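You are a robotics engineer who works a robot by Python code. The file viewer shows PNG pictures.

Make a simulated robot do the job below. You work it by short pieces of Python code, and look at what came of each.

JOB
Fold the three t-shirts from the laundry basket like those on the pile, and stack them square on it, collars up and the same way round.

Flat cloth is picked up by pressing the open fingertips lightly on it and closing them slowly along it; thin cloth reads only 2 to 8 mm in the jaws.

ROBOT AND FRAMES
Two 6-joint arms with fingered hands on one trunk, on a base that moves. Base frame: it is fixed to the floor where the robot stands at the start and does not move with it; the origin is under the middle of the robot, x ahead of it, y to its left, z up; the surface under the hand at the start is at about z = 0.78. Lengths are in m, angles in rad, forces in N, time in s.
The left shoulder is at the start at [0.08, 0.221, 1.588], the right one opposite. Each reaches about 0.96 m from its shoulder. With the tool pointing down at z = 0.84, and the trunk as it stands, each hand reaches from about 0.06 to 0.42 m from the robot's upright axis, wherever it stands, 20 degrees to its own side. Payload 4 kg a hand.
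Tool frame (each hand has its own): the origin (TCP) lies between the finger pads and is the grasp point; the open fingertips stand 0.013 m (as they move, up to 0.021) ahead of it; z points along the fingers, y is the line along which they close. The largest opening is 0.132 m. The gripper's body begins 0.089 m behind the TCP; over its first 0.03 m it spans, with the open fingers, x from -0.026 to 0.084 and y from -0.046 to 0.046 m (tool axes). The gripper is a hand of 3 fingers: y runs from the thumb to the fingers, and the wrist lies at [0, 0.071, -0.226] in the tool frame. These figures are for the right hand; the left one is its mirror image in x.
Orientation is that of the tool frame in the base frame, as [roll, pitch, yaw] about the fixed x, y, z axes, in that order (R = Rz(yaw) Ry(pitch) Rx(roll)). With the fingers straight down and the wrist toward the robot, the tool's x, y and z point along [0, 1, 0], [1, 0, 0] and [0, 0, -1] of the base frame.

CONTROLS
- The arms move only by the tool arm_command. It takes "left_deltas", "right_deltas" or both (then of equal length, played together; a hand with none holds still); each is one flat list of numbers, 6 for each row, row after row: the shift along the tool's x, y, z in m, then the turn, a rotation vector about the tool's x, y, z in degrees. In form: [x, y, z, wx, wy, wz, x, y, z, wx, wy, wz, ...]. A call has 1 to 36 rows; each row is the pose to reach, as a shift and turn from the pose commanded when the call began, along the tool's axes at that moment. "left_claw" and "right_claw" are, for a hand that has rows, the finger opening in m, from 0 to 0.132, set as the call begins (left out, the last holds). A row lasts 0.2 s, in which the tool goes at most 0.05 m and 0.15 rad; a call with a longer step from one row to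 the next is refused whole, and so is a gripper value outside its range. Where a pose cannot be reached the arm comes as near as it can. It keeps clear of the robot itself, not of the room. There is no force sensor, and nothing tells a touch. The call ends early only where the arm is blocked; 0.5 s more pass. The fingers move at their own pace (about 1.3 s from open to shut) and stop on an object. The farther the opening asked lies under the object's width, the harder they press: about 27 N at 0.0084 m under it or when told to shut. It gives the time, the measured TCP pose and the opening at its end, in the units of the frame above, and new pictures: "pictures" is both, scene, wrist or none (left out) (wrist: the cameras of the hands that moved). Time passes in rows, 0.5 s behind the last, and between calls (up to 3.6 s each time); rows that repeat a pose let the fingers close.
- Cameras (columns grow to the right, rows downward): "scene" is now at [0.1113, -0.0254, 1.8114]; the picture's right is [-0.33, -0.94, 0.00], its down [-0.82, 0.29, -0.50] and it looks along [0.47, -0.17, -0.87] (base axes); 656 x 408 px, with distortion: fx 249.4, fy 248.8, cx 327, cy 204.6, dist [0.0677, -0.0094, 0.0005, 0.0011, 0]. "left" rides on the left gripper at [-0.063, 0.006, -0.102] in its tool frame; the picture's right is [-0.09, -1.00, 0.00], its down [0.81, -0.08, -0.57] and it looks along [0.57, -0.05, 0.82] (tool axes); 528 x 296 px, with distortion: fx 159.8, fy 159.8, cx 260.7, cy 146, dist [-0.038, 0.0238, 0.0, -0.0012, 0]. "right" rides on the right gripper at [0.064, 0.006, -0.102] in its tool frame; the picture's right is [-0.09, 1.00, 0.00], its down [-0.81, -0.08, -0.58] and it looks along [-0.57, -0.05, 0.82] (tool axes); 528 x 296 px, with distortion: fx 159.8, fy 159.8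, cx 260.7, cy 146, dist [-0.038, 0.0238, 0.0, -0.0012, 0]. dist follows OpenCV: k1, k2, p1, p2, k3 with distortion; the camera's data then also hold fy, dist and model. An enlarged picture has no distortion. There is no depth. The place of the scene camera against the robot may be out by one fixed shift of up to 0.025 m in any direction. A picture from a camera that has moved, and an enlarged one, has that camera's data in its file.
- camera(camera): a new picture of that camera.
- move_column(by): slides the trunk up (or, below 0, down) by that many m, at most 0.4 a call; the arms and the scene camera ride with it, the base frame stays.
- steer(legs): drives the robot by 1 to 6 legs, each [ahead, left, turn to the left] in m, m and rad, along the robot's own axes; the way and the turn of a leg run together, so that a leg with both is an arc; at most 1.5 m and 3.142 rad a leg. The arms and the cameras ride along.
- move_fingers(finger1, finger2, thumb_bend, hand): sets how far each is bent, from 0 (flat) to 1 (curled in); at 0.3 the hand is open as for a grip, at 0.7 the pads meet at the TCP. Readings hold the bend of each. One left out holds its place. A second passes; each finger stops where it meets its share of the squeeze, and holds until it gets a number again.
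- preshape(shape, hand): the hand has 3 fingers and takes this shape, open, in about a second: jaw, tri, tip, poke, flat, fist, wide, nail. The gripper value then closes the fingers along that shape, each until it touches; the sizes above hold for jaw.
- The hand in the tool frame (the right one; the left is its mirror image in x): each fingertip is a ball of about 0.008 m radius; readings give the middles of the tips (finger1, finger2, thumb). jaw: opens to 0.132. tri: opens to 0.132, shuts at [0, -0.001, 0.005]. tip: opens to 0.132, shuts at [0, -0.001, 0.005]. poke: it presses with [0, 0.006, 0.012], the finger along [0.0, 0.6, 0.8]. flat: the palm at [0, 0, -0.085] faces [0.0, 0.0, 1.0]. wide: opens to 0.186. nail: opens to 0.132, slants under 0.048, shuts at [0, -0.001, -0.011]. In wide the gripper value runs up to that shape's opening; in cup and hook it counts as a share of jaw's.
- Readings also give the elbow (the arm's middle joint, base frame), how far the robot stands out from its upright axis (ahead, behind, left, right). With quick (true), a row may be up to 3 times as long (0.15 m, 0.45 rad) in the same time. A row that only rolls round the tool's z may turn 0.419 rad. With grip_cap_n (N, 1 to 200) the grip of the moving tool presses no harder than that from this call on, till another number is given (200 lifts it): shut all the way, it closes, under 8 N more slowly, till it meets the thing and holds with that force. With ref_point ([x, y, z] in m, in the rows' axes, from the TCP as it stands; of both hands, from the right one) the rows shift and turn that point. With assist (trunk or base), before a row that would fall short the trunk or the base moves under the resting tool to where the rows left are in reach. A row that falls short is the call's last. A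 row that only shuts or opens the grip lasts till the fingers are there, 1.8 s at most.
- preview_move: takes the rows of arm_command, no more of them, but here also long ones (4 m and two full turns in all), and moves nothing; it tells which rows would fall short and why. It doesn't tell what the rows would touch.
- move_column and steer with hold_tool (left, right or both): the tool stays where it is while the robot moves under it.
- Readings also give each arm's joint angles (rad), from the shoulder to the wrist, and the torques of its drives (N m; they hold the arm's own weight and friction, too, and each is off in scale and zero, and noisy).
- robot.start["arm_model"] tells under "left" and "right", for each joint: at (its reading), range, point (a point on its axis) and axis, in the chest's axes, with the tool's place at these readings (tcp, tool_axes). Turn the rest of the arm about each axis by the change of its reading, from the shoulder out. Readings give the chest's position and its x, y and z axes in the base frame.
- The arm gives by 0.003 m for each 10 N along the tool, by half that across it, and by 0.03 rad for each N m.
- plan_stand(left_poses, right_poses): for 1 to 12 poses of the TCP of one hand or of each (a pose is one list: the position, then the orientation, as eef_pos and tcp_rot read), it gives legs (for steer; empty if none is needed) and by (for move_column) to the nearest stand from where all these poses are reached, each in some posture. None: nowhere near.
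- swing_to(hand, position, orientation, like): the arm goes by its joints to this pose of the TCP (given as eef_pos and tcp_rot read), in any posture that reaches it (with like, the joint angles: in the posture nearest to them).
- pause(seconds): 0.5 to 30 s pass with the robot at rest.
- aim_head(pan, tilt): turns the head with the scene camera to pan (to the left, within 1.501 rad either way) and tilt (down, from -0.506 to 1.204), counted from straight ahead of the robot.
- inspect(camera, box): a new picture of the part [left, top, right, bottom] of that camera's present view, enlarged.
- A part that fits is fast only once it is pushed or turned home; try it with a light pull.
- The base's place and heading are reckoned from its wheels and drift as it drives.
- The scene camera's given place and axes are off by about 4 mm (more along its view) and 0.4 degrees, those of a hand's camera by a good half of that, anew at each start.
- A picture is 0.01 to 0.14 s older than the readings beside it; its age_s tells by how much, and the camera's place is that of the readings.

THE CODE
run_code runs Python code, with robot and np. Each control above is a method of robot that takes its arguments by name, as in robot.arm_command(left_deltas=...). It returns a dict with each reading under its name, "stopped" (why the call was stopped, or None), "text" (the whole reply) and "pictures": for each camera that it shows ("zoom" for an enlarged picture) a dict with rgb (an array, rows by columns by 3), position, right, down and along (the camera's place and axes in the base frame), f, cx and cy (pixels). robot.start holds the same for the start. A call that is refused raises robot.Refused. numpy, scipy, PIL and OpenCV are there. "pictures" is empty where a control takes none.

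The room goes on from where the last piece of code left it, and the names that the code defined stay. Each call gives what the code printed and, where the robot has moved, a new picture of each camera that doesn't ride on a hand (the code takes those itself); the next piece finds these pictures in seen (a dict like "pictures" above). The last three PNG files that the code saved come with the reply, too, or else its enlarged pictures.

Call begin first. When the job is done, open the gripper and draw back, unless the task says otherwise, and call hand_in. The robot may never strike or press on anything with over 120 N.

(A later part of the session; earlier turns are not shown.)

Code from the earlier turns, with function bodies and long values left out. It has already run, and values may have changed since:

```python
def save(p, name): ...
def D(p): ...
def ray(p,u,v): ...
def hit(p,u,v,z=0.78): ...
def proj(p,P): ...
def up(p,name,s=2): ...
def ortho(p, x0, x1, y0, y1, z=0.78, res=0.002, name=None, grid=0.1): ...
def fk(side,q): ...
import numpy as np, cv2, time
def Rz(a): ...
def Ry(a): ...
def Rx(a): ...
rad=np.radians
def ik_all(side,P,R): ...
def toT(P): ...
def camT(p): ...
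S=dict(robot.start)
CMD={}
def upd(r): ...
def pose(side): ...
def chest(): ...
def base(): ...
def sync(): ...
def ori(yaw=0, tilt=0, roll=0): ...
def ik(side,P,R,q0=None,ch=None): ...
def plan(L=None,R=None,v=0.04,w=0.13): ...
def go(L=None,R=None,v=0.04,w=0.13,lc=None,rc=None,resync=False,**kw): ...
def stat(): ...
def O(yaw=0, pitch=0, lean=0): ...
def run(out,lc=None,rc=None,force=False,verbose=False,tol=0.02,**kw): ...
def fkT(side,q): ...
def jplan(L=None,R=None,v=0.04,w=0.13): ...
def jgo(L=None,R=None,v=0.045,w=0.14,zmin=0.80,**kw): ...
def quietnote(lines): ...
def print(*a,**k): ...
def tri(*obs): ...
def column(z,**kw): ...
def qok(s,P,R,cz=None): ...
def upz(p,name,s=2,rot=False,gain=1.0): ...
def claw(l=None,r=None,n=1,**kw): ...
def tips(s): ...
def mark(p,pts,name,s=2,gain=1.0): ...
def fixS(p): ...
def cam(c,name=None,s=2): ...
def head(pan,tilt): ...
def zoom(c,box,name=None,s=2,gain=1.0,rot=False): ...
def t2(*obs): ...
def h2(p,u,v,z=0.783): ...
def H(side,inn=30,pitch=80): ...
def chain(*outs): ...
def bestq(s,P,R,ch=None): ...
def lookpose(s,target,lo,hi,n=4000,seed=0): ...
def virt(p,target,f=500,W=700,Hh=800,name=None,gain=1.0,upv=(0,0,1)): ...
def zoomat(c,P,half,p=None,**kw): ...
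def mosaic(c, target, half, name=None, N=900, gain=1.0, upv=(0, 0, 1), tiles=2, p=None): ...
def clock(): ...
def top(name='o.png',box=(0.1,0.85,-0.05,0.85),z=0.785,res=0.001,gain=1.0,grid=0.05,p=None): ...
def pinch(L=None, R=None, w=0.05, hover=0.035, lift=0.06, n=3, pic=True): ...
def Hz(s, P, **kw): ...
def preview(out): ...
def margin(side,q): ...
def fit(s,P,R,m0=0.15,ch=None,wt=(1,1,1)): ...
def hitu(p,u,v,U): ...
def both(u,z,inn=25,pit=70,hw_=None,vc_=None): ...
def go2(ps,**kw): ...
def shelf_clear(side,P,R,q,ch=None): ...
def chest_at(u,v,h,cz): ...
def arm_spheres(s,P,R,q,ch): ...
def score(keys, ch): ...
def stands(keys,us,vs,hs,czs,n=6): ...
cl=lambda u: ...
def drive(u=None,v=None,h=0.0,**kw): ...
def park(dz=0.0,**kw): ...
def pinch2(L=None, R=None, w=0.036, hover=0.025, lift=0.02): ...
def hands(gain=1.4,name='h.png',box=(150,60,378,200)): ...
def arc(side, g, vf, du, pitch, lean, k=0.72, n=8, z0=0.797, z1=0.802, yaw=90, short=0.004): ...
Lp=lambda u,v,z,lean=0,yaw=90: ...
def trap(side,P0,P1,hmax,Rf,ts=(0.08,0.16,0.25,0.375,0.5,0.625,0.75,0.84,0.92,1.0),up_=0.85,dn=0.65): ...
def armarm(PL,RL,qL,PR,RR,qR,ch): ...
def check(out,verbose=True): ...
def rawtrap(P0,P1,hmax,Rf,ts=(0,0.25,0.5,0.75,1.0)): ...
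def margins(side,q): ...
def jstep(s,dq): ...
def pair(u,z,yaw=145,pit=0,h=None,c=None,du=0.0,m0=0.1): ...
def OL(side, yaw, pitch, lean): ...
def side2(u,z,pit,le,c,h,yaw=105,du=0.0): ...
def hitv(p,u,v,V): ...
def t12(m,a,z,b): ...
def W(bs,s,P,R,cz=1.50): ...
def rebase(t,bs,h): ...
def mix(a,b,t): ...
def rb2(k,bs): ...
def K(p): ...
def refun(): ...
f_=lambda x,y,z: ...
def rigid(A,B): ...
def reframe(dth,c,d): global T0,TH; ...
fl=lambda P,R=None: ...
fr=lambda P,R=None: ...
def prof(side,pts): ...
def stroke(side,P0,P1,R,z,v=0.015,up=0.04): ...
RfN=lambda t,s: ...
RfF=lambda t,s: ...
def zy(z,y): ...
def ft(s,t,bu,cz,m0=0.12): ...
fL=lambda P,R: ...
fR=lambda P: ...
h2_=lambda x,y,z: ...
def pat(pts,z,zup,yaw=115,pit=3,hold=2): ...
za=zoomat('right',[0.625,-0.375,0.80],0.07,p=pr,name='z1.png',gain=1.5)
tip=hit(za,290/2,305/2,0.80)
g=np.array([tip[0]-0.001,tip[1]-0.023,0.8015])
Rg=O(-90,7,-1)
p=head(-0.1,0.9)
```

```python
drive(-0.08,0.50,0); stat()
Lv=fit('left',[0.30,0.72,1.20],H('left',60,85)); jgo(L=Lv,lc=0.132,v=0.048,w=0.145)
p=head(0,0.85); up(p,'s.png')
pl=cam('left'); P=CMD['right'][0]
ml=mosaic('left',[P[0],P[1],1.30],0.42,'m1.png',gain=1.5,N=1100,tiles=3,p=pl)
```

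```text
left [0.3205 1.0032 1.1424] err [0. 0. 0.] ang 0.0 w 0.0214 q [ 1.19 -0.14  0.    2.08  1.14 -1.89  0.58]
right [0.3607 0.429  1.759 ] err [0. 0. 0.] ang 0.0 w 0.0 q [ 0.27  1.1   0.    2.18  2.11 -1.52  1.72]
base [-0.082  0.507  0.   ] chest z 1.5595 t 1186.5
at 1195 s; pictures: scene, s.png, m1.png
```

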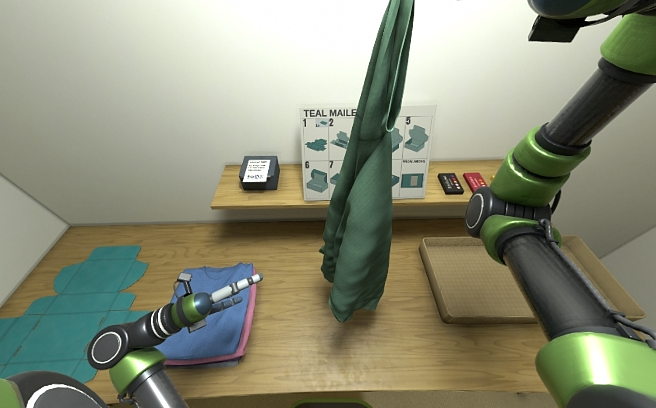

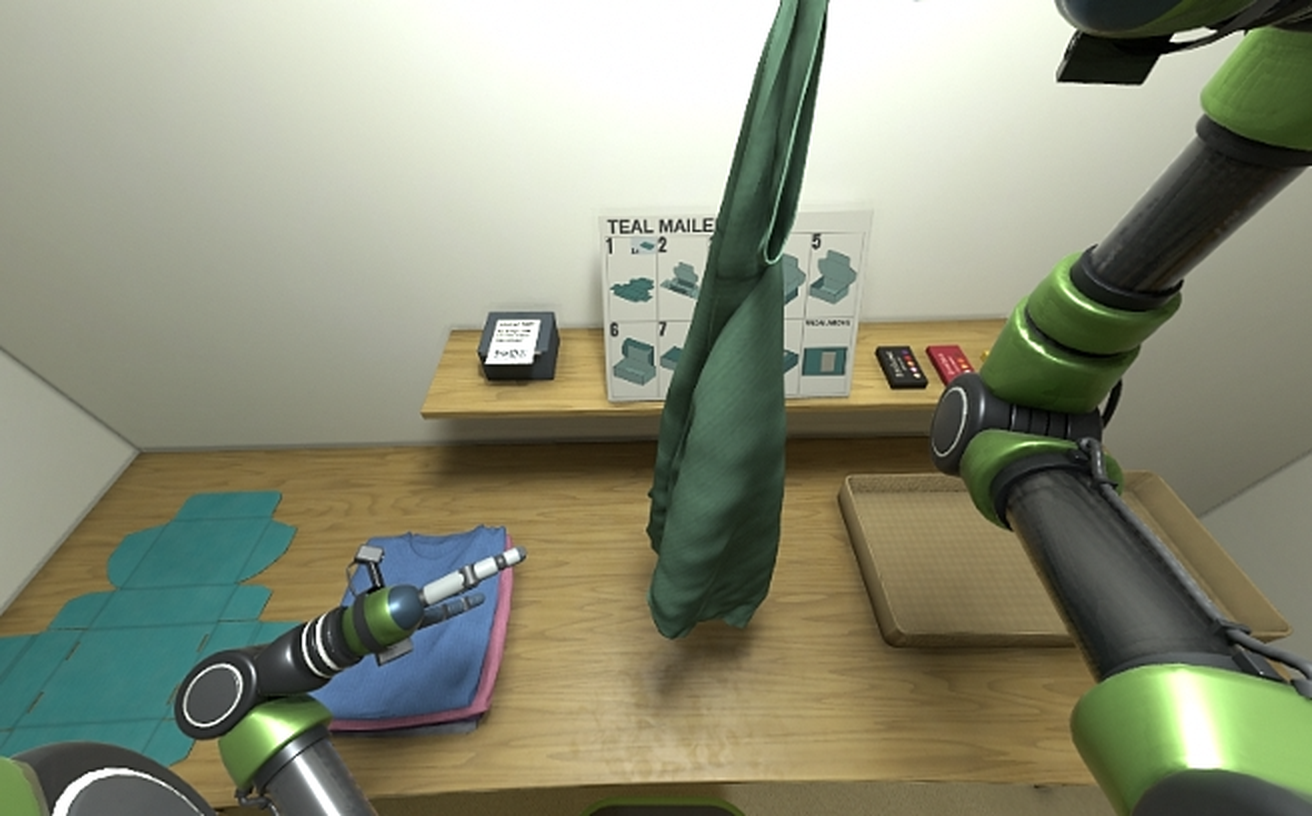

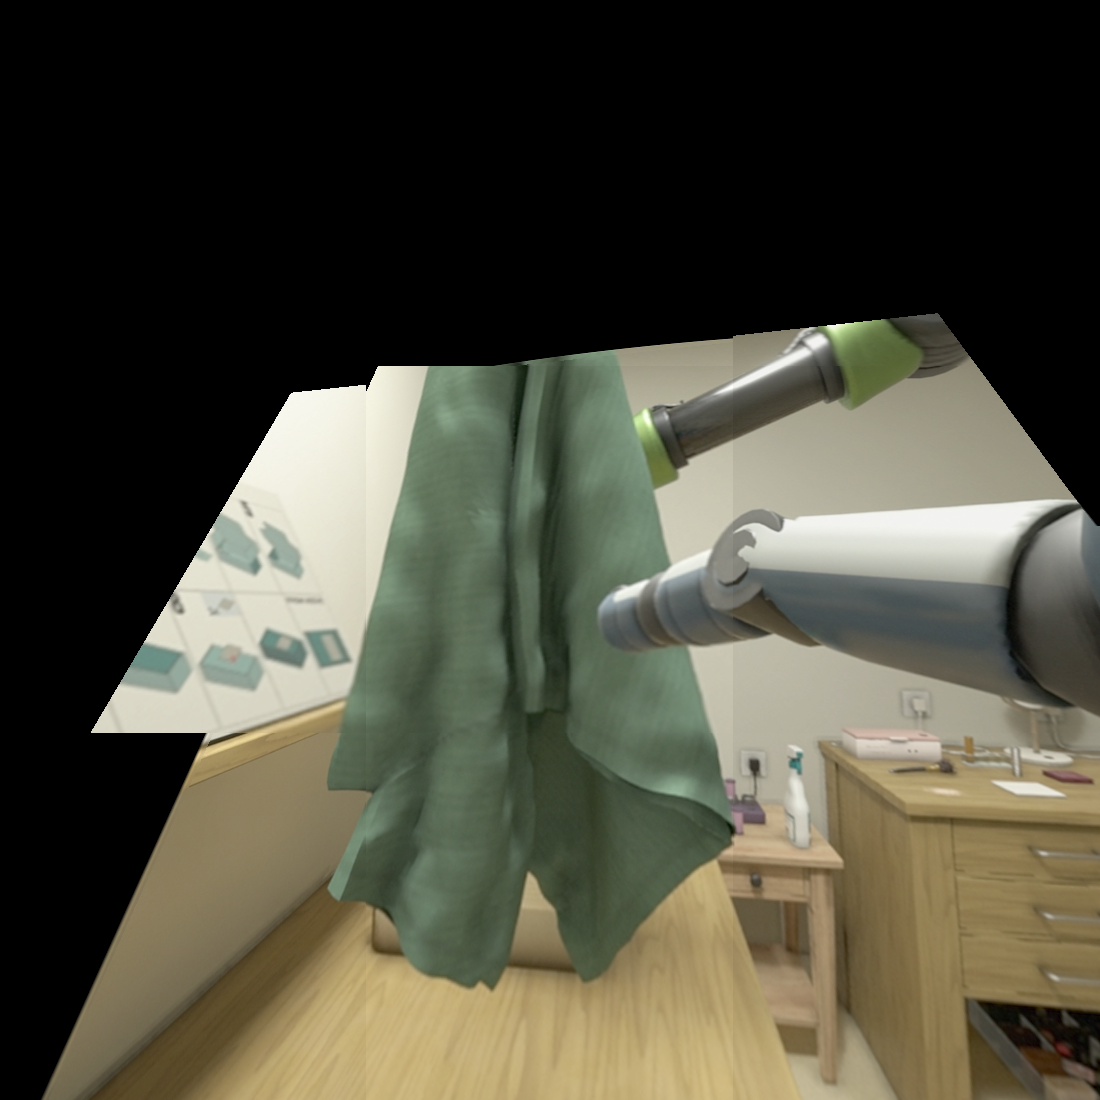

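```python
ml0=ml; pl0=pl
Lv=fit('left',[0.40,0.70,1.50],H('left',75,95)); go(L=Lv,v=0.045,verbose=True)
pl=cam('left')
ml=mosaic('left',[0.38,0.43,1.42],0.25,'m1.png',gain=1.5,N=1100,tiles=3,p=pl)
```

```text
left: n=10 margin 0.10 (j5, row 0) shelf 0.186 (row 9) jump 0.09 
  arm-arm 0.356 row 9
at 1201 s; pictures: scene, m1.png
```

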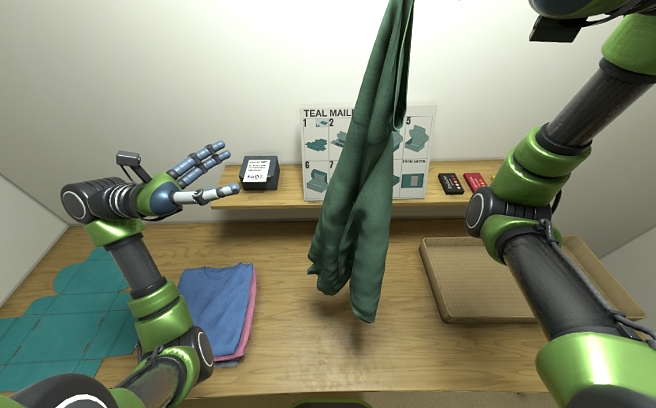

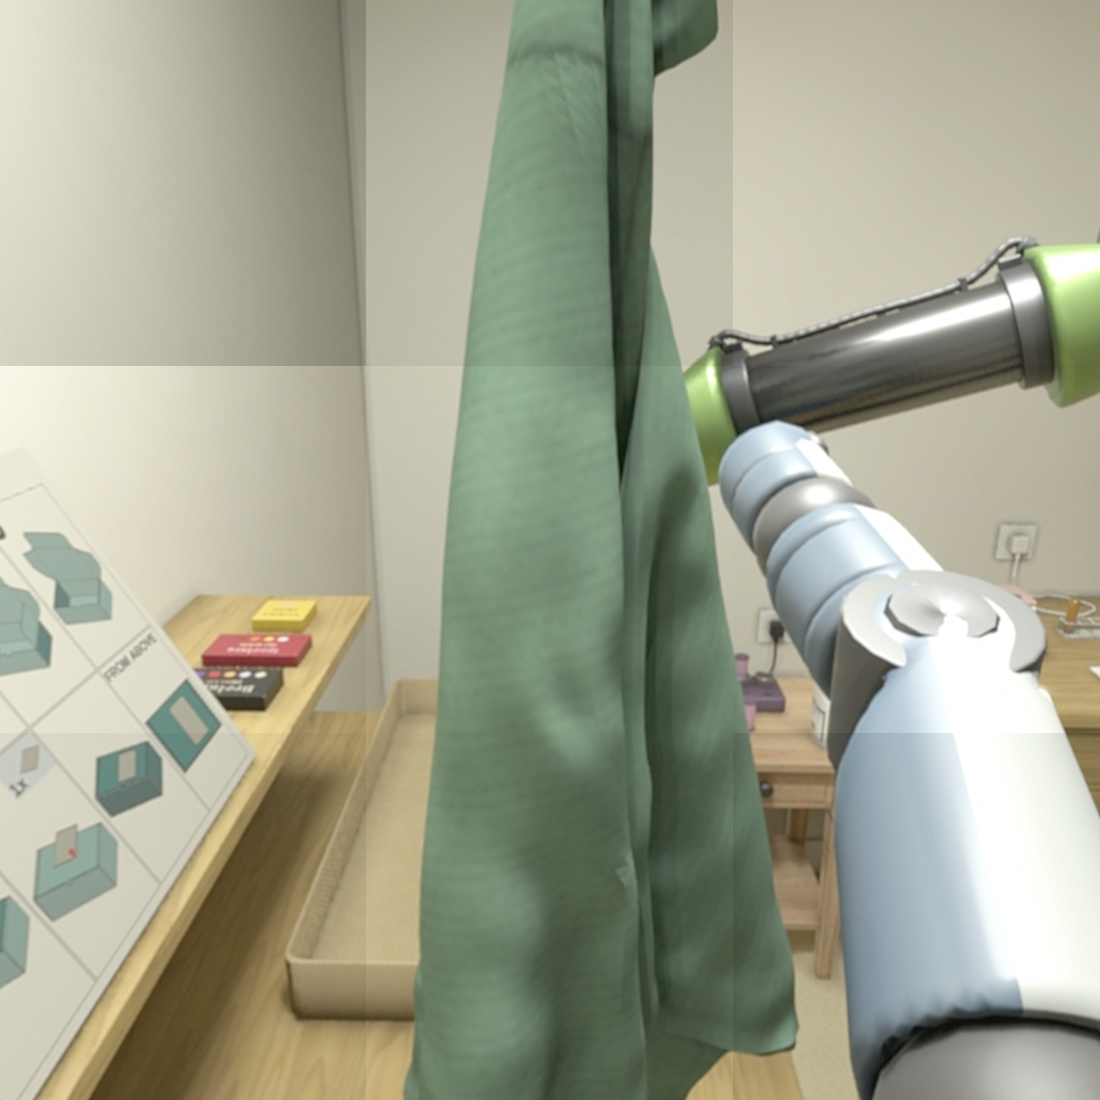

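```python
upd(robot.pause(seconds=3.0))
ps=cam('scene')
ms=mosaic('scene',[0.36,0.43,1.33],0.33,'m1.png',gain=1.6,N=1100,tiles=2,p=ps)
pl=cam('left'); ml=mosaic('left',[0.38,0.43,1.42],0.25,'m2.png',gain=1.5,N=900,tiles=2,p=pl)
```

```text
at 1204 s; pictures: scene, m1.png, m2.png
```

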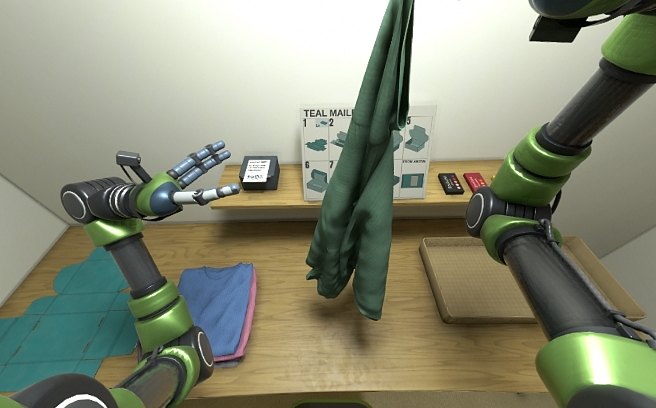

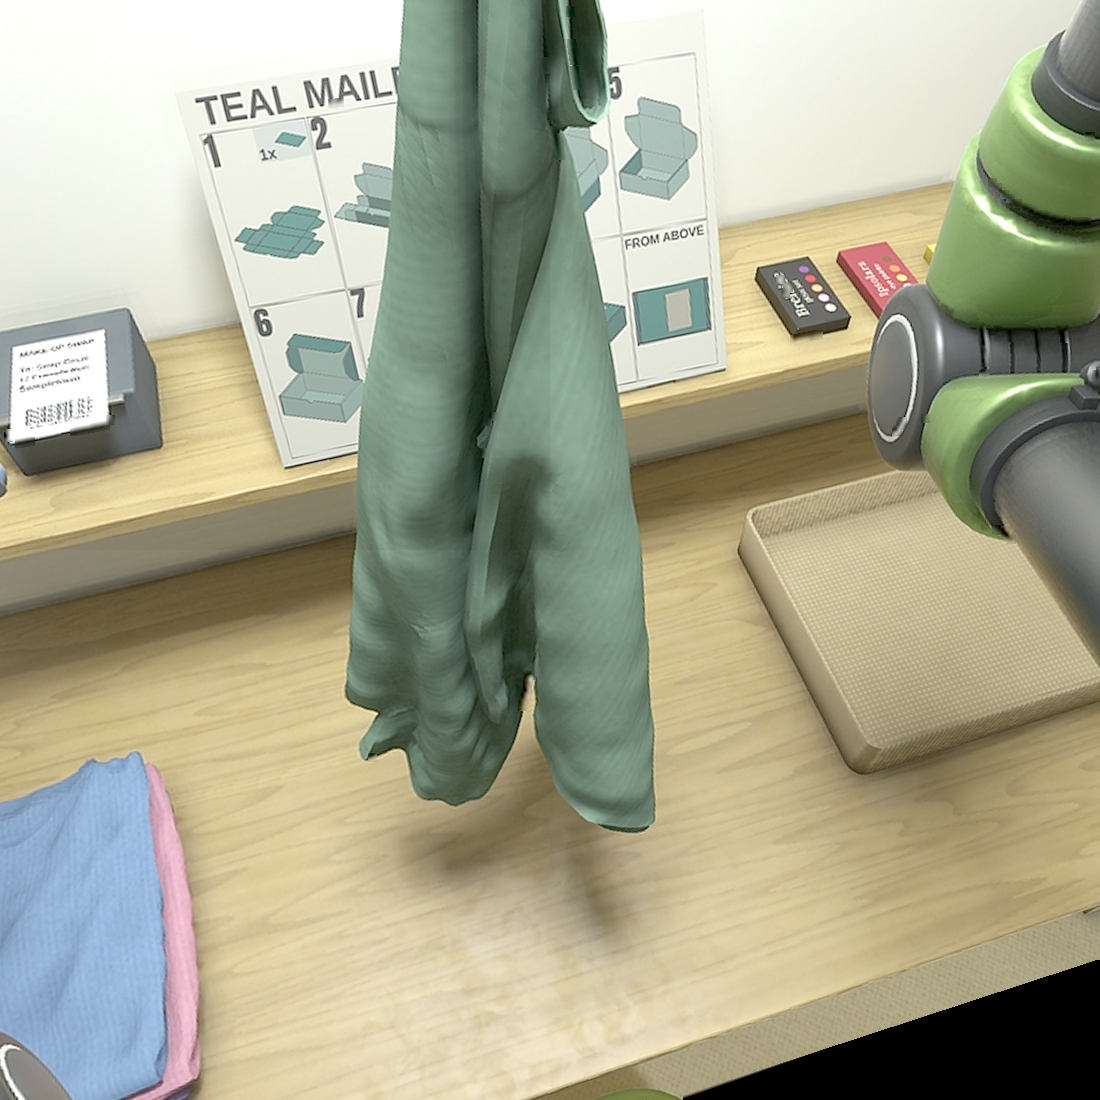

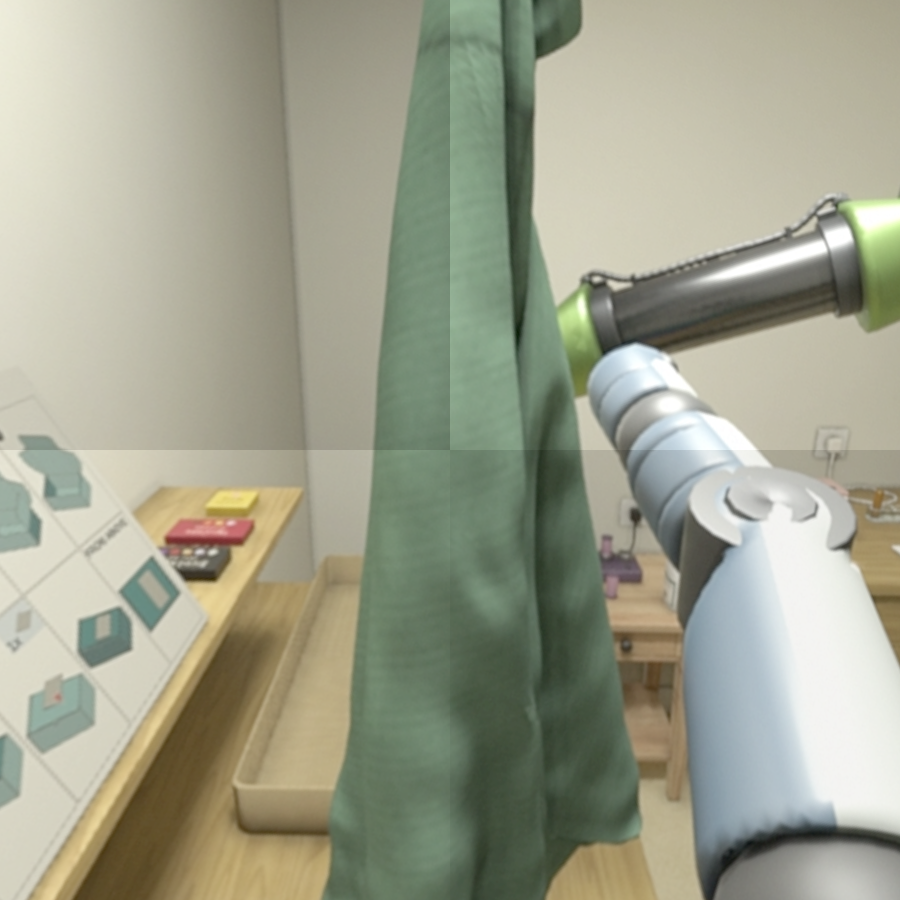

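```python
go(L=fit('left',[0.26,0.66,1.08],H('left',45,80)),v=0.048)
pl=cam('left'); ml=mosaic('left',[0.34,0.41,1.05],0.16,'m1.png',gain=1.5,N=900,tiles=2,p=pl)
zs=zoom('scene',[295,240,405,335],'z1.png',gain=1.6)
```

```text
left: n=10 margin -0.09 (j2, row 6) shelf -0.027 (row 9) jump 0.28 BAD
Traceback (most recent call last):
  File "code261", line 1, in <module>
    go(L=fit('left',[0.26,0.66,1.08],H('left',45,80)),v=0.048)
    ~~^^^^^^^^^^^^^^^^^^^^^^^^^^^^^^^^^^^^^^^^^^^^^^^^^^^^^^^^
  File "code6", line 94, in go
    return run(plan(L,R,v,w),lc,rc,**kw)
  File "code9", line 3, in run
    if not check(out,verbose) and not force: raise RuntimeError('path check failed')
                                             ^^^^^^^^^^^^^^^^^^^^^^^^^^^^^^^^^^^^^^^
RuntimeError: path check failed
at 1204 s; pictures: none, as the robot has not moved
```

```python
jgo(L=fit('left',[0.34,0.66,1.08],H('left',55,62),m0=0.2),v=0.048,w=0.145)
pl=cam('left'); ml=mosaic('left',[0.34,0.41,1.05],0.16,'m1.png',gain=1.5,N=900,tiles=2,p=pl)
zs=zoom('scene',[295,240,405,335],'z1.png',gain=1.6)
```

```text
at 1207 s; pictures: scene, m1.png, z1.png
```

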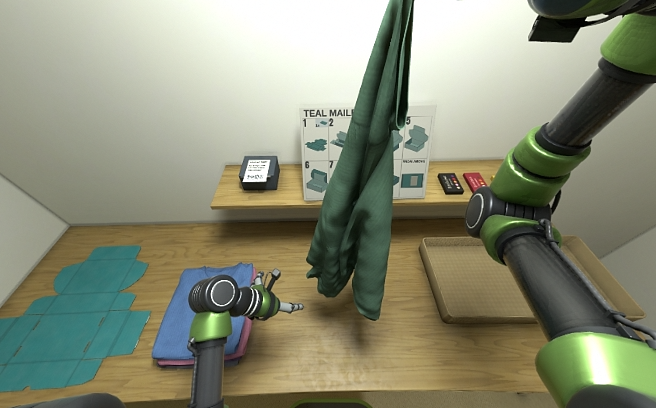

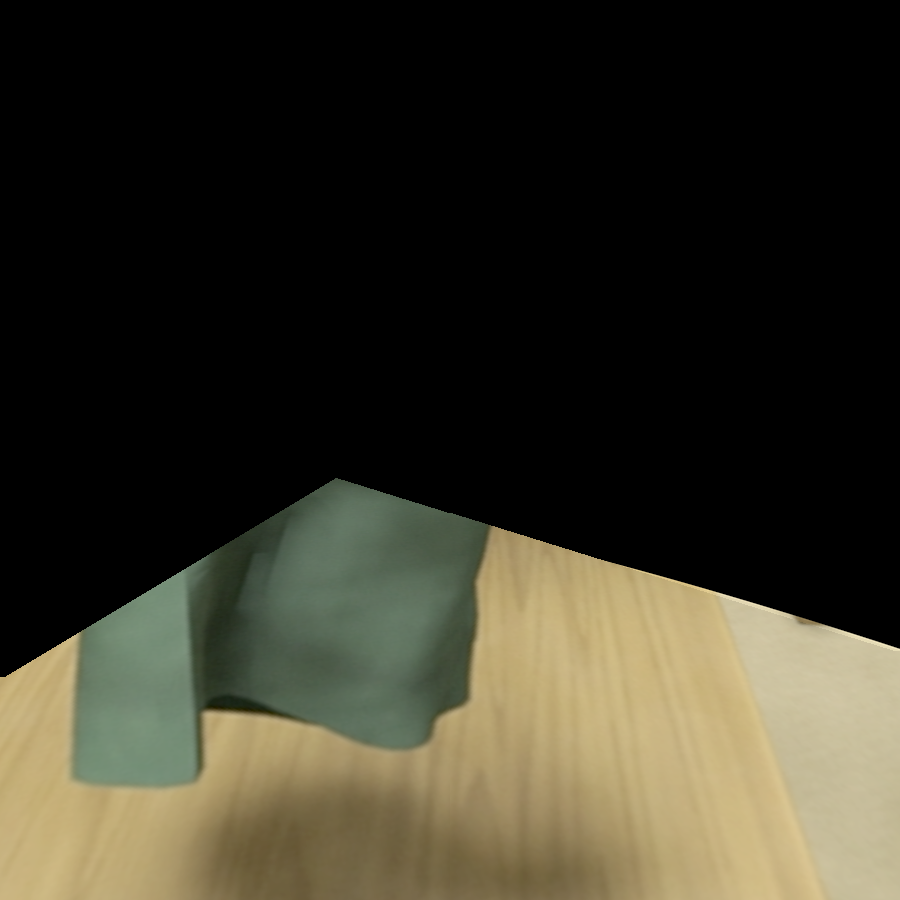

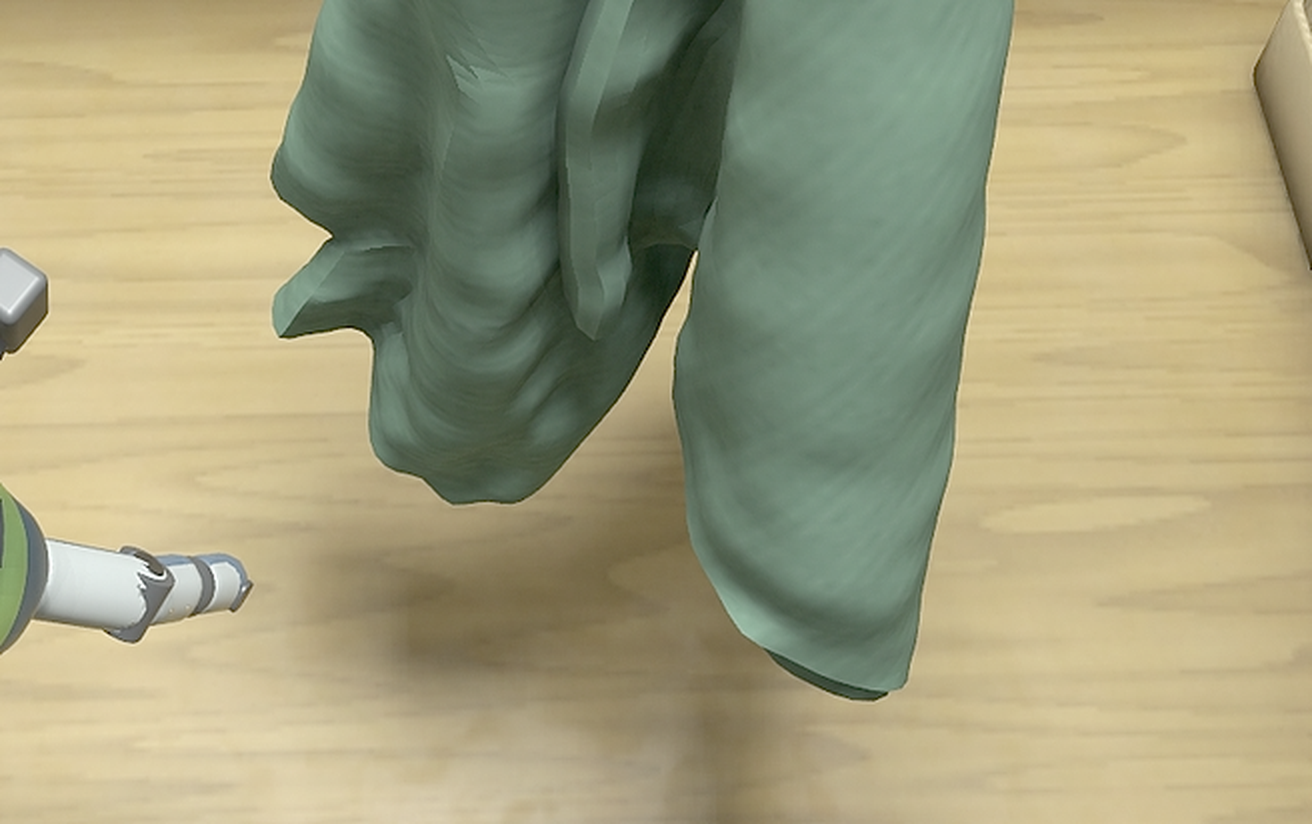

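```python
import inspect as _insp
print(stat())
```

```text
left [0.3369 0.6599 1.0806] err [-0.0031 -0.0001  0.0006] ang 0.006 w 0.1318 q [ 0.11 -0.33  0.    2.26  0.75 -1.83  0.9 ]
right [0.3625 0.4252 1.759 ] err [ 0.0018 -0.0038  0.    ] ang 0.0 w 0.0 q [ 0.27  1.1   0.    2.18  2.11 -1.53  1.72]
base [-0.082  0.507  0.   ] chest z 1.5606 t 1206.9
None
at 1207 s; pictures: none, as the robot has not moved
```

```python
ps=cam('scene','s.png')
m=mosaic('scene',[0.36,0.43,1.15],0.3,'m.png',gain=1.5,p=ps)
pl=cam('left','l.png')
print(ps['position'],pl['position'])
```

```text
[0.04247524 0.51836354 1.79942718] [0.32804618 0.64645955 1.1999    ]
at 1207 s; pictures: s.png, m.png, l.png
```

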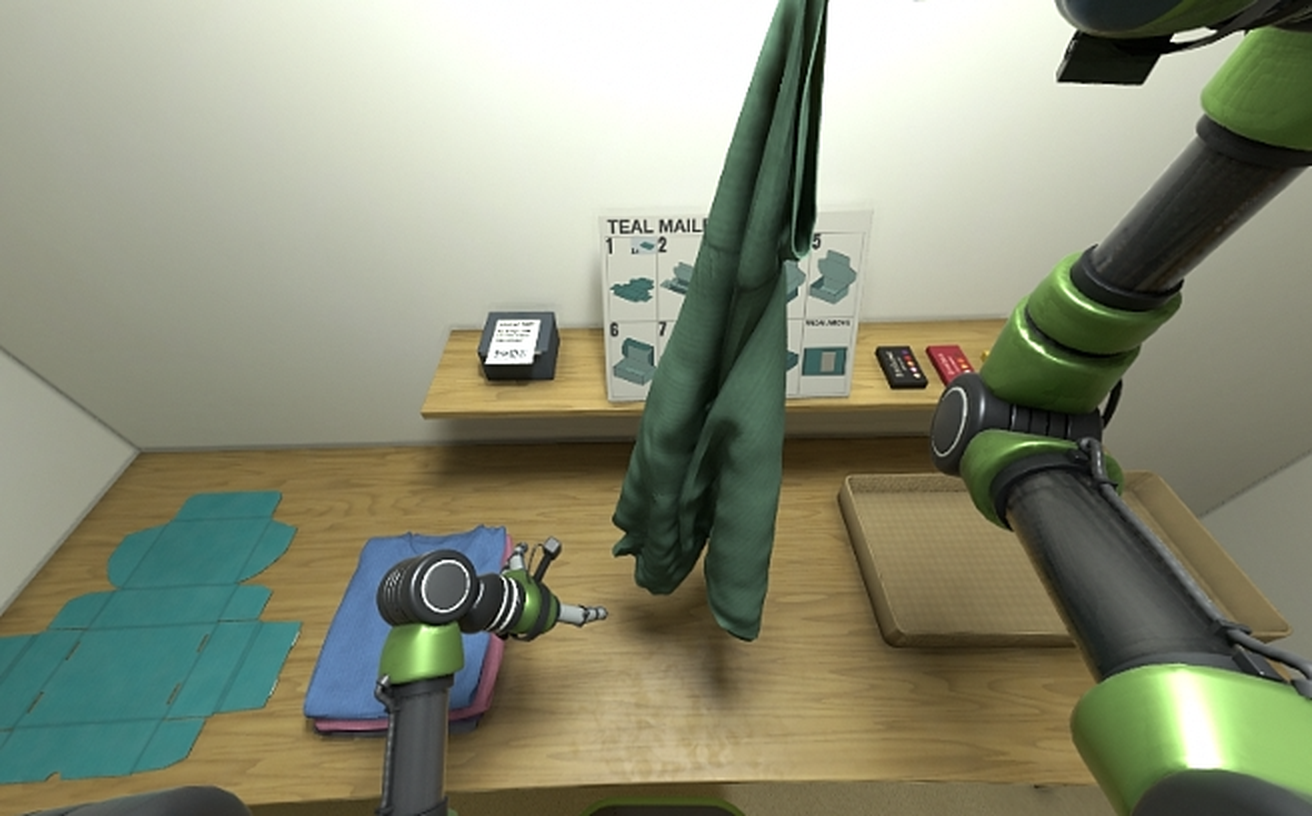

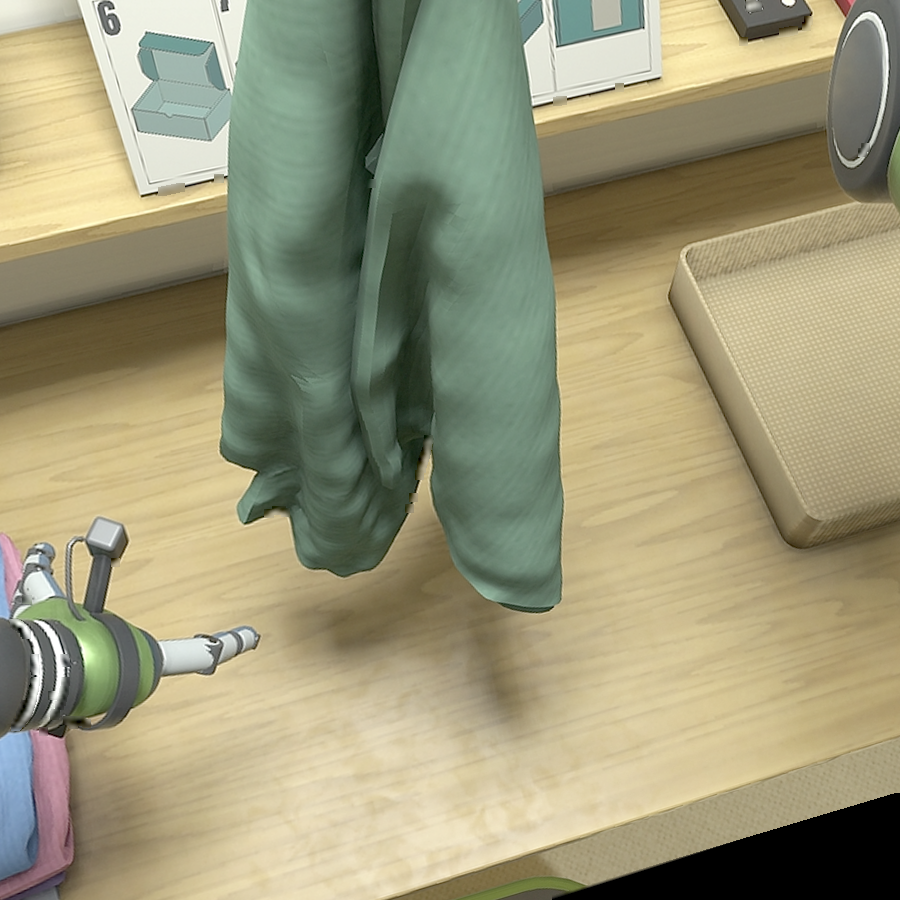

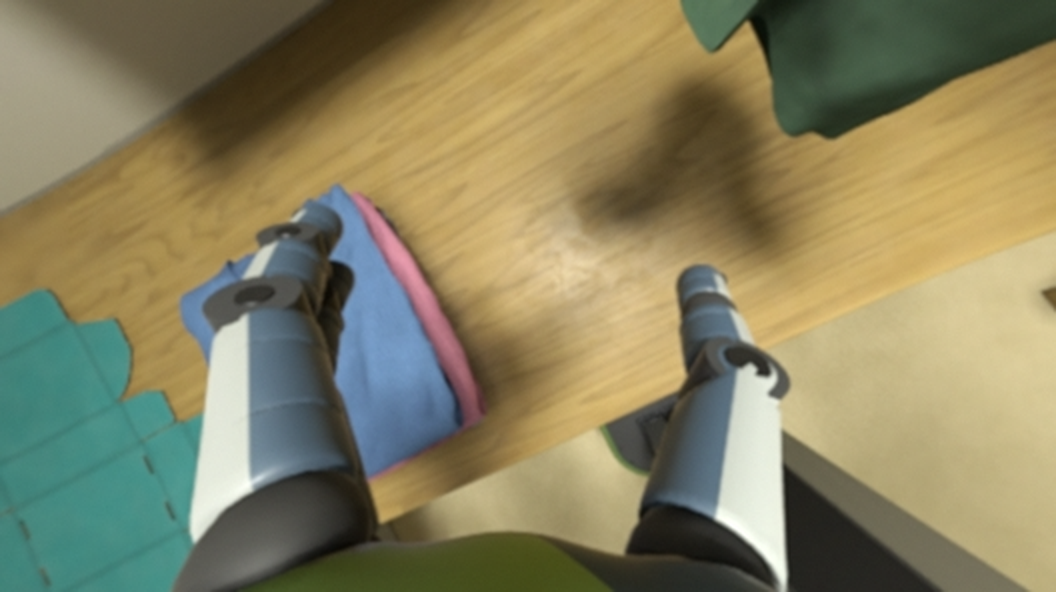

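```python
import types
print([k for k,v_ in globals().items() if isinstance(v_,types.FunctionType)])
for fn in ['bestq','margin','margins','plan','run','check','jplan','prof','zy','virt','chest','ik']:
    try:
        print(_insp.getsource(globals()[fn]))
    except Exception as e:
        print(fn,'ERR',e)
print(pose('right'))
```

```text
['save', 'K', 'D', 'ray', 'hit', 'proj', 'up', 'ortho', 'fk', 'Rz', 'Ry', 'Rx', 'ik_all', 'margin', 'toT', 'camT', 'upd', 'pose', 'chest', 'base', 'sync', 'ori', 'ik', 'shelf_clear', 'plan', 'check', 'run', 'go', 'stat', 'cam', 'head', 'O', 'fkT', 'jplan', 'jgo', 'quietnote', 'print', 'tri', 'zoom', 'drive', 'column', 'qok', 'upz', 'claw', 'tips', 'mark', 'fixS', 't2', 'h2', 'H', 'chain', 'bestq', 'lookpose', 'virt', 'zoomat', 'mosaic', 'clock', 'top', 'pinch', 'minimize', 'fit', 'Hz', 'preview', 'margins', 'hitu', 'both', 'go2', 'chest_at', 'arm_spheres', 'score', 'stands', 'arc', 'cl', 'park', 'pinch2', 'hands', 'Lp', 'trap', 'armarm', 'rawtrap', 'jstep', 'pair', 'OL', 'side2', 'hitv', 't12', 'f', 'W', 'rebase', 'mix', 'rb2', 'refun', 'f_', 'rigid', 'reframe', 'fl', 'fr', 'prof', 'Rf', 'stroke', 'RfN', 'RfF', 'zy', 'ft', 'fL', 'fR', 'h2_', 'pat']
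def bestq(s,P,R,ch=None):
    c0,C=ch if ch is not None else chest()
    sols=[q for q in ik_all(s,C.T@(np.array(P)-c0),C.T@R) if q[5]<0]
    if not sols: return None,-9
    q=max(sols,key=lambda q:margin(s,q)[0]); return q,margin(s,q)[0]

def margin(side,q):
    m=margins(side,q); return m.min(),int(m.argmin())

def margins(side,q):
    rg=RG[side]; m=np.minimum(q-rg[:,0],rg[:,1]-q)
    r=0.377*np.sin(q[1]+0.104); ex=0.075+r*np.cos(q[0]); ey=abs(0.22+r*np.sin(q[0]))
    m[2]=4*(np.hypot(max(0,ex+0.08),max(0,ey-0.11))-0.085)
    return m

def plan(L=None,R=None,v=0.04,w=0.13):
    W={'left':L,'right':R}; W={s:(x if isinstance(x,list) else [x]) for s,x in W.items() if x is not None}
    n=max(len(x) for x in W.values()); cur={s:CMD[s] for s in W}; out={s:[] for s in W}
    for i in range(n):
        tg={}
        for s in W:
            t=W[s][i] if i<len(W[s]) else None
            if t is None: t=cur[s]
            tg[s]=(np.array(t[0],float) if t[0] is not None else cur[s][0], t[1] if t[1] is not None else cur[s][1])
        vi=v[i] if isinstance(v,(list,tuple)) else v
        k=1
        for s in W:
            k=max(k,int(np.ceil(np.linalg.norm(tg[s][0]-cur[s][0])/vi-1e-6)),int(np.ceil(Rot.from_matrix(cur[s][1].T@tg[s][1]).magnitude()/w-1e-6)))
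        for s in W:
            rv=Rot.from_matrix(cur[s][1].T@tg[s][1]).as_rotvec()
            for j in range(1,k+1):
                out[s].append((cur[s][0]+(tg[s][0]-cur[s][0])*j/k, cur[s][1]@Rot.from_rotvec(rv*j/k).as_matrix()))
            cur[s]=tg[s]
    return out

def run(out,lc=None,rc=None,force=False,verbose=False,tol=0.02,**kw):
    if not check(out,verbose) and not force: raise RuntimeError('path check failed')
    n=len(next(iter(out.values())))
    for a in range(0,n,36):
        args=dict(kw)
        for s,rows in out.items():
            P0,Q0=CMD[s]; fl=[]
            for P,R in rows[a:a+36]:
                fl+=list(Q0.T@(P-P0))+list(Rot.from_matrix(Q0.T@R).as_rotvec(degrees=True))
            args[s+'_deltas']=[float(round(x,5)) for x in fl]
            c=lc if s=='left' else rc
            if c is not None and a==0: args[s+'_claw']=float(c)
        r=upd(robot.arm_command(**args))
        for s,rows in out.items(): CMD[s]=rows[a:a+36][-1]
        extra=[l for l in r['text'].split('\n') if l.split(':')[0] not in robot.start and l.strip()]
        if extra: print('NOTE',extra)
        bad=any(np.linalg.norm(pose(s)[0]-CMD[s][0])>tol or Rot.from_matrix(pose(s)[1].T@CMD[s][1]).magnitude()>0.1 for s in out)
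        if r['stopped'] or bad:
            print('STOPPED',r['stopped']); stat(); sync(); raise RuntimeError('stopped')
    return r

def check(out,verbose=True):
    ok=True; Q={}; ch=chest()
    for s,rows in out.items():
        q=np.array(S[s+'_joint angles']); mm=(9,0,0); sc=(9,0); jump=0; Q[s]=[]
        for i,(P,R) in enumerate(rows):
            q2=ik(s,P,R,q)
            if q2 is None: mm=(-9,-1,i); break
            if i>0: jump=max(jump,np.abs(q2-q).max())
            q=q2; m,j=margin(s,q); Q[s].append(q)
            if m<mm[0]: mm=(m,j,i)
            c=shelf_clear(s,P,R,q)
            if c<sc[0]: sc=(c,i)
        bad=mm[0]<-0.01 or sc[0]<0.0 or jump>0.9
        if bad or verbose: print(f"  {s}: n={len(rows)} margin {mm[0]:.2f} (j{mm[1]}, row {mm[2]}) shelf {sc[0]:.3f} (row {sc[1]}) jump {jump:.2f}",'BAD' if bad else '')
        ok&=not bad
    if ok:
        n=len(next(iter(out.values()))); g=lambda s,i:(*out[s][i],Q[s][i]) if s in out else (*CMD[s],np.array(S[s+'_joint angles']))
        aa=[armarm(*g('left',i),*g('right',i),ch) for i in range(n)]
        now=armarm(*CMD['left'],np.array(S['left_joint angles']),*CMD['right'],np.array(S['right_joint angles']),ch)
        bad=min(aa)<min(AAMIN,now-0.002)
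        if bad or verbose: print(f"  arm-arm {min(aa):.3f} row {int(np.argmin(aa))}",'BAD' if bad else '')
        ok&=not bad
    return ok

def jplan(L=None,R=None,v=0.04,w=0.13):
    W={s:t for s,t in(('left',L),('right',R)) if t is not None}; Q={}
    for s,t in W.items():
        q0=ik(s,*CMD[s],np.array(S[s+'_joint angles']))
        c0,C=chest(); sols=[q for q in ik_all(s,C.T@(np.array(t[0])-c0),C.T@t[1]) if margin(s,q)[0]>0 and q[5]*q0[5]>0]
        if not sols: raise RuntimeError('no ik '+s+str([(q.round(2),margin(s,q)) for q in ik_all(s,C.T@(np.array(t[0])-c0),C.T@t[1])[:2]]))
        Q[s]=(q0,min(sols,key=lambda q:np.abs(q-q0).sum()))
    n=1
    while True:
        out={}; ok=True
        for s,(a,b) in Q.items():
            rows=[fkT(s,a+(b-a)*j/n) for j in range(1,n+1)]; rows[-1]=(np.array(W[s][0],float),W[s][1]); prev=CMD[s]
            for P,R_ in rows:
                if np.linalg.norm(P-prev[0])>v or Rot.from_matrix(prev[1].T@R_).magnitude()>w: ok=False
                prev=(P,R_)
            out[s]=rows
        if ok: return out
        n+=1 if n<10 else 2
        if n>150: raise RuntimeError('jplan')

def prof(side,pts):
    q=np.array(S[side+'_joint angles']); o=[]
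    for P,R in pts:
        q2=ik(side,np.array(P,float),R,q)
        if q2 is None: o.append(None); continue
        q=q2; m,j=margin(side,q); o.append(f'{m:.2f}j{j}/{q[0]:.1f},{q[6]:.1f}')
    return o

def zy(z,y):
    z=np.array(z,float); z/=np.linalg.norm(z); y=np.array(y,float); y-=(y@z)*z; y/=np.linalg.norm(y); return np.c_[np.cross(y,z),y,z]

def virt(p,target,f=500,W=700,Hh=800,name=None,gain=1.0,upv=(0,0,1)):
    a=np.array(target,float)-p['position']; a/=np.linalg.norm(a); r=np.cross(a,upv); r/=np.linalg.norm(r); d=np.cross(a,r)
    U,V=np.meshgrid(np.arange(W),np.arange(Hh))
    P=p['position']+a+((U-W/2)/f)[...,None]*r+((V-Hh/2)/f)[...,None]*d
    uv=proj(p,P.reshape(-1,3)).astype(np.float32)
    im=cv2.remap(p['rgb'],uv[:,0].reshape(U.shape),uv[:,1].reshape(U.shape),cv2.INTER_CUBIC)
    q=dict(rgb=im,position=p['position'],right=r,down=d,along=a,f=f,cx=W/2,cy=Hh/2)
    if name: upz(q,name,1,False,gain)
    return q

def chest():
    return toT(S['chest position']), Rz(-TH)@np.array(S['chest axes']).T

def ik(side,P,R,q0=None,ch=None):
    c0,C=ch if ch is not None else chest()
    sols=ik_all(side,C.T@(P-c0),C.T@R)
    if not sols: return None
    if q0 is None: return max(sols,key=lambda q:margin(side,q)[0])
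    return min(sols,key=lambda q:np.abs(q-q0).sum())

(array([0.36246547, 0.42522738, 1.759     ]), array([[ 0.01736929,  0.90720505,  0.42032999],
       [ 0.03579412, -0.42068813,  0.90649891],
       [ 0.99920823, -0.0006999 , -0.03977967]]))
at 1207 s; pictures: none, as the robot has not moved
```

```python
for camP in ([0.50,0.68,1.42],[0.55,0.62,1.45],[0.40,0.72,1.40],[0.58,0.58,1.5]):
    try:
        r_=lookpose('left',camP,[0.38,0.43,1.36]); print(camP,r_)
    except Exception as e: print(camP,e)
```

```text
[0.5, 0.68, 1.42] lookpose() missing 1 required positional argument: 'hi'
[0.55, 0.62, 1.45] lookpose() missing 1 required positional argument: 'hi'
[0.4, 0.72, 1.4] lookpose() missing 1 required positional argument: 'hi'
[0.58, 0.58, 1.5] lookpose() missing 1 required positional argument: 'hi'
at 1207 s; pictures: none, as the robot has not moved
```

```python
for lo,hi in (([0.42,0.66,1.30],[0.50,0.74,1.48]),([0.52,0.58,1.32],[0.60,0.68,1.52])):
    b=lookpose('left',[0.38,0.43,1.33],lo,hi,n=1500)
    if b: print(b[0].round(2),b[1].round(3),b[2][:,2].round(2),b[2][:,1].round(2),b[3].round(2)); 
    else: print(None)
    globals().setdefault('LP_',[]).append(b)
```

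```text
1.72 [0.411 0.571 1.412] [ 0.43 -0.83 -0.36] [ 0.25  0.49 -0.84] [ 0.2   0.14  0.    2.31  1.76 -1.38  1.98]
1.93 [0.468 0.513 1.419] [-0.01 -0.84 -0.54] [ 0.4   0.49 -0.77] [ 0.03  0.57  0.    1.8   1.85 -1.71  2.06]
at 1207 s; pictures: none, as the robot has not moved
```

```python
b=LP_[0]
tg=(b[1]+np.array([0.02,0.03,0]),b[2])
o=jplan(L=tg)
print(np.array([P for P,_ in o['left']]).round(3))
if min(P[1] for P,_ in o['left'])>0.57:
    run(o,verbose=True)
    pl=cam('left','l.png')
    m=mosaic('left',[0.38,0.43,1.33],0.28,'m.png',gain=1.6,p=pl)
```

```text
[[0.361 0.652 1.101]
 [0.379 0.645 1.124]
 [0.396 0.639 1.148]
 [0.41  0.632 1.174]
 [0.422 0.626 1.2  ]
 [0.432 0.62  1.228]
 [0.439 0.615 1.258]
 [0.443 0.611 1.288]
 [0.444 0.607 1.319]
 [0.443 0.604 1.35 ]
 [0.439 0.602 1.382]
 [0.431 0.601 1.412]]
  left: n=12 margin 0.21 (j5, row 0) shelf 0.161 (row 11) jump 0.09 
  arm-arm 0.332 row 11
at 1214 s; pictures: scene, l.png, m.png
```

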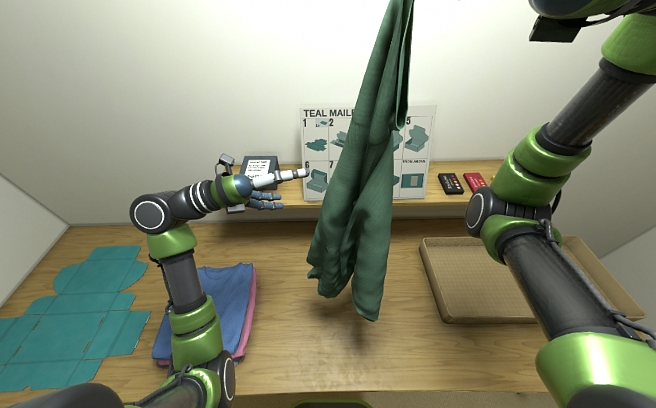

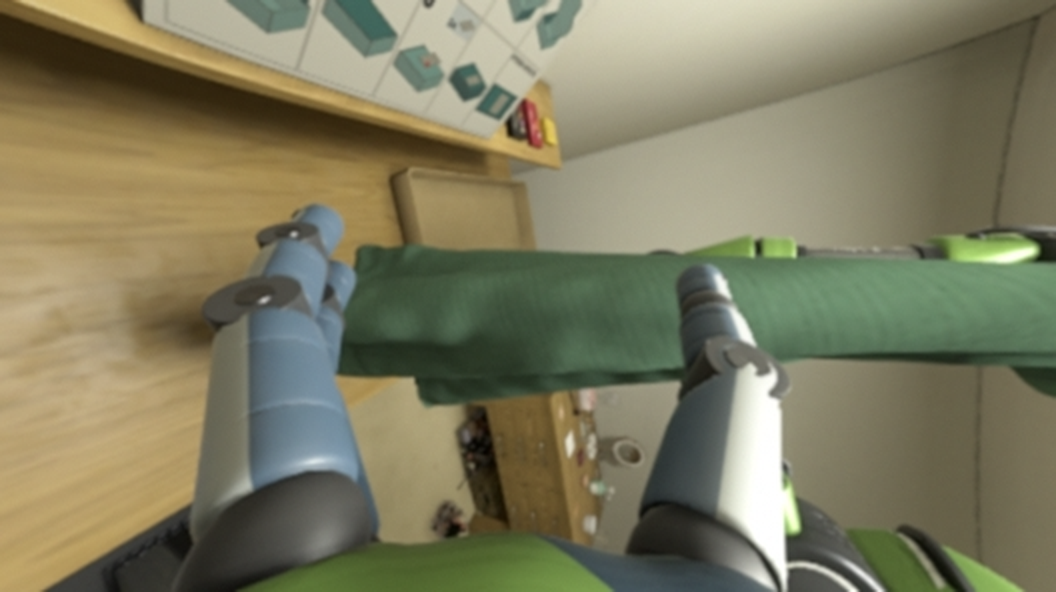

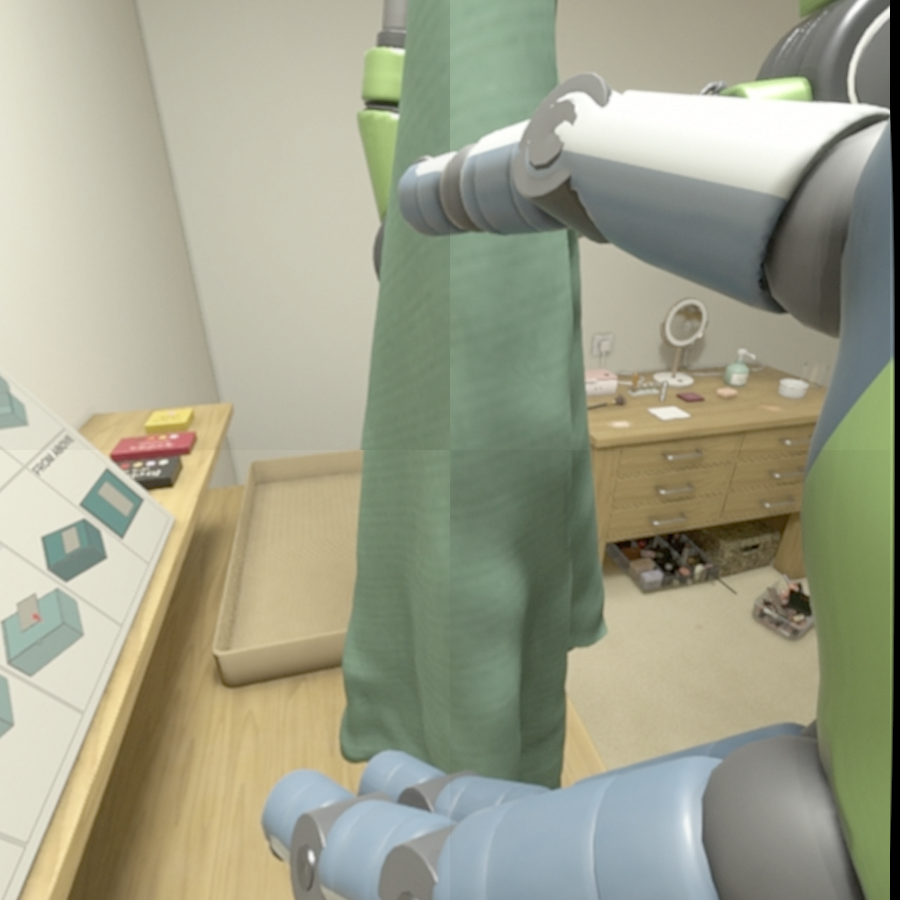

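```python
Pr,Rr=CMD['right']
for sgn in (-1,1):
  for P_ in (Pr,Pr+[0.08,-0.1,0],Pr+[0.06,0.0,0],Pr+[0.1,-0.2,0]):
    print(sgn,P_.round(2),prof('right',[(P_,Rz(rad(sgn*a))@Rr) for a in (0,20,40,60,80,100,120)]))
```

```text
-1 [0.36 0.43 1.76] ['0.39j3/0.3,1.7', '0.17j3/0.2,2.0', '0.01j3/0.1,2.2', '-0.30j5/-0.4,2.0', '-0.20j5/-0.8,1.3', '0.16j3/-1.0,1.3', '0.37j5/-1.0,1.5']
-1 [0.44 0.33 1.76] ['0.29j5/0.4,1.5', '0.42j5/0.5,1.6', '0.25j3/0.4,1.9', '0.09j3/0.2,2.0', '-0.14j5/-0.2,1.8', '0.01j5/-0.5,1.4', '0.28j5/-0.6,1.4']
-1 [0.42 0.43 1.76] ['0.39j5/0.2,1.6', '0.32j3/0.2,1.8', '0.14j3/0.0,2.0', '-0.07j5/-0.3,1.9', '-0.08j5/-0.6,1.5', '0.20j5/-0.8,1.4', '0.39j5/-0.9,1.6']
-1 [0.46 0.23 1.76] ['0.14j5/0.6,1.4', '0.33j5/0.6,1.5', '0.42j5/0.6,1.7', '0.23j3/0.5,1.9', '0.06j5/0.3,1.9', '-0.06j5/-0.1,1.6', '0.16j5/-0.3,1.4']
1 [0.36 0.43 1.76] ['0.39j3/0.3,1.7', '0.34j5/0.2,1.5', '0.15j5/0.1,1.5', '-0.03j5/-0.0,1.5', '-0.24j4/-0.1,1.6', '-0.26j5/-0.3,1.7', '-0.24j5/-0.4,1.9']
1 [0.44 0.33 1.76] ['0.29j5/0.4,1.5', '0.09j5/0.4,1.4', '-0.13j5/0.3,1.4', '-0.34j5/0.1,1.5', '-0.49j5/0.0,1.8', '-0.50j5/-0.1,2.1', '-0.33j5/-0.2,2.3']
1 [0.42 0.43 1.76] ['0.39j5/0.2,1.6', '0.23j5/0.2,1.4', '0.01j5/0.1,1.4', '-0.22j5/-0.0,1.4', '-0.41j5/-0.1,1.6', '-0.53j5/-0.2,1.9', '-0.47j5/-0.4,2.2']
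1 [0.46 0.23 1.76] ['0.14j5/0.6,1.4', '-0.10j5/0.5,1.3', '-0.35j5/0.4,1.4', '-0.58j5/0.3,1.7', None, None, '-0.26j5/-0.1,2.4']
at 1214 s; pictures: none, as the robot has not moved
```

```python
print(t12(m,(605,636),ps,(755,637)))
LP_=[]
for lo,hi in (([0.14,0.56,1.02],[0.24,0.68,1.14]),([0.10,0.45,1.02],[0.18,0.58,1.14])):
    b=lookpose('left',[0.34,0.41,1.08],lo,hi,n=2500)
    if b: print(b[0].round(2),b[1].round(3),b[2][:,2].round(2),b[2][:,1].round(2),b[3].round(2)); 
    else: print(None)
    LP_.append(b)
```

```text
(array([0.2406, 0.4016, 1.1225]), [0.0141, 0.0141])
1.78 [0.25  0.575 1.038] [ 0.47 -0.78 -0.41] [-0.88 -0.45 -0.13] [-0.04 -0.76  0.    2.01  1.86 -0.28  2.39]
3.01 [0.227 0.426 1.111] [ 0.73 -0.69  0.  ] [0.24 0.26 0.93] [-0.99 -0.63  0.    2.14  0.07 -0.58  0.37]
at 1214 s; pictures: none, as the robot has not moved
```

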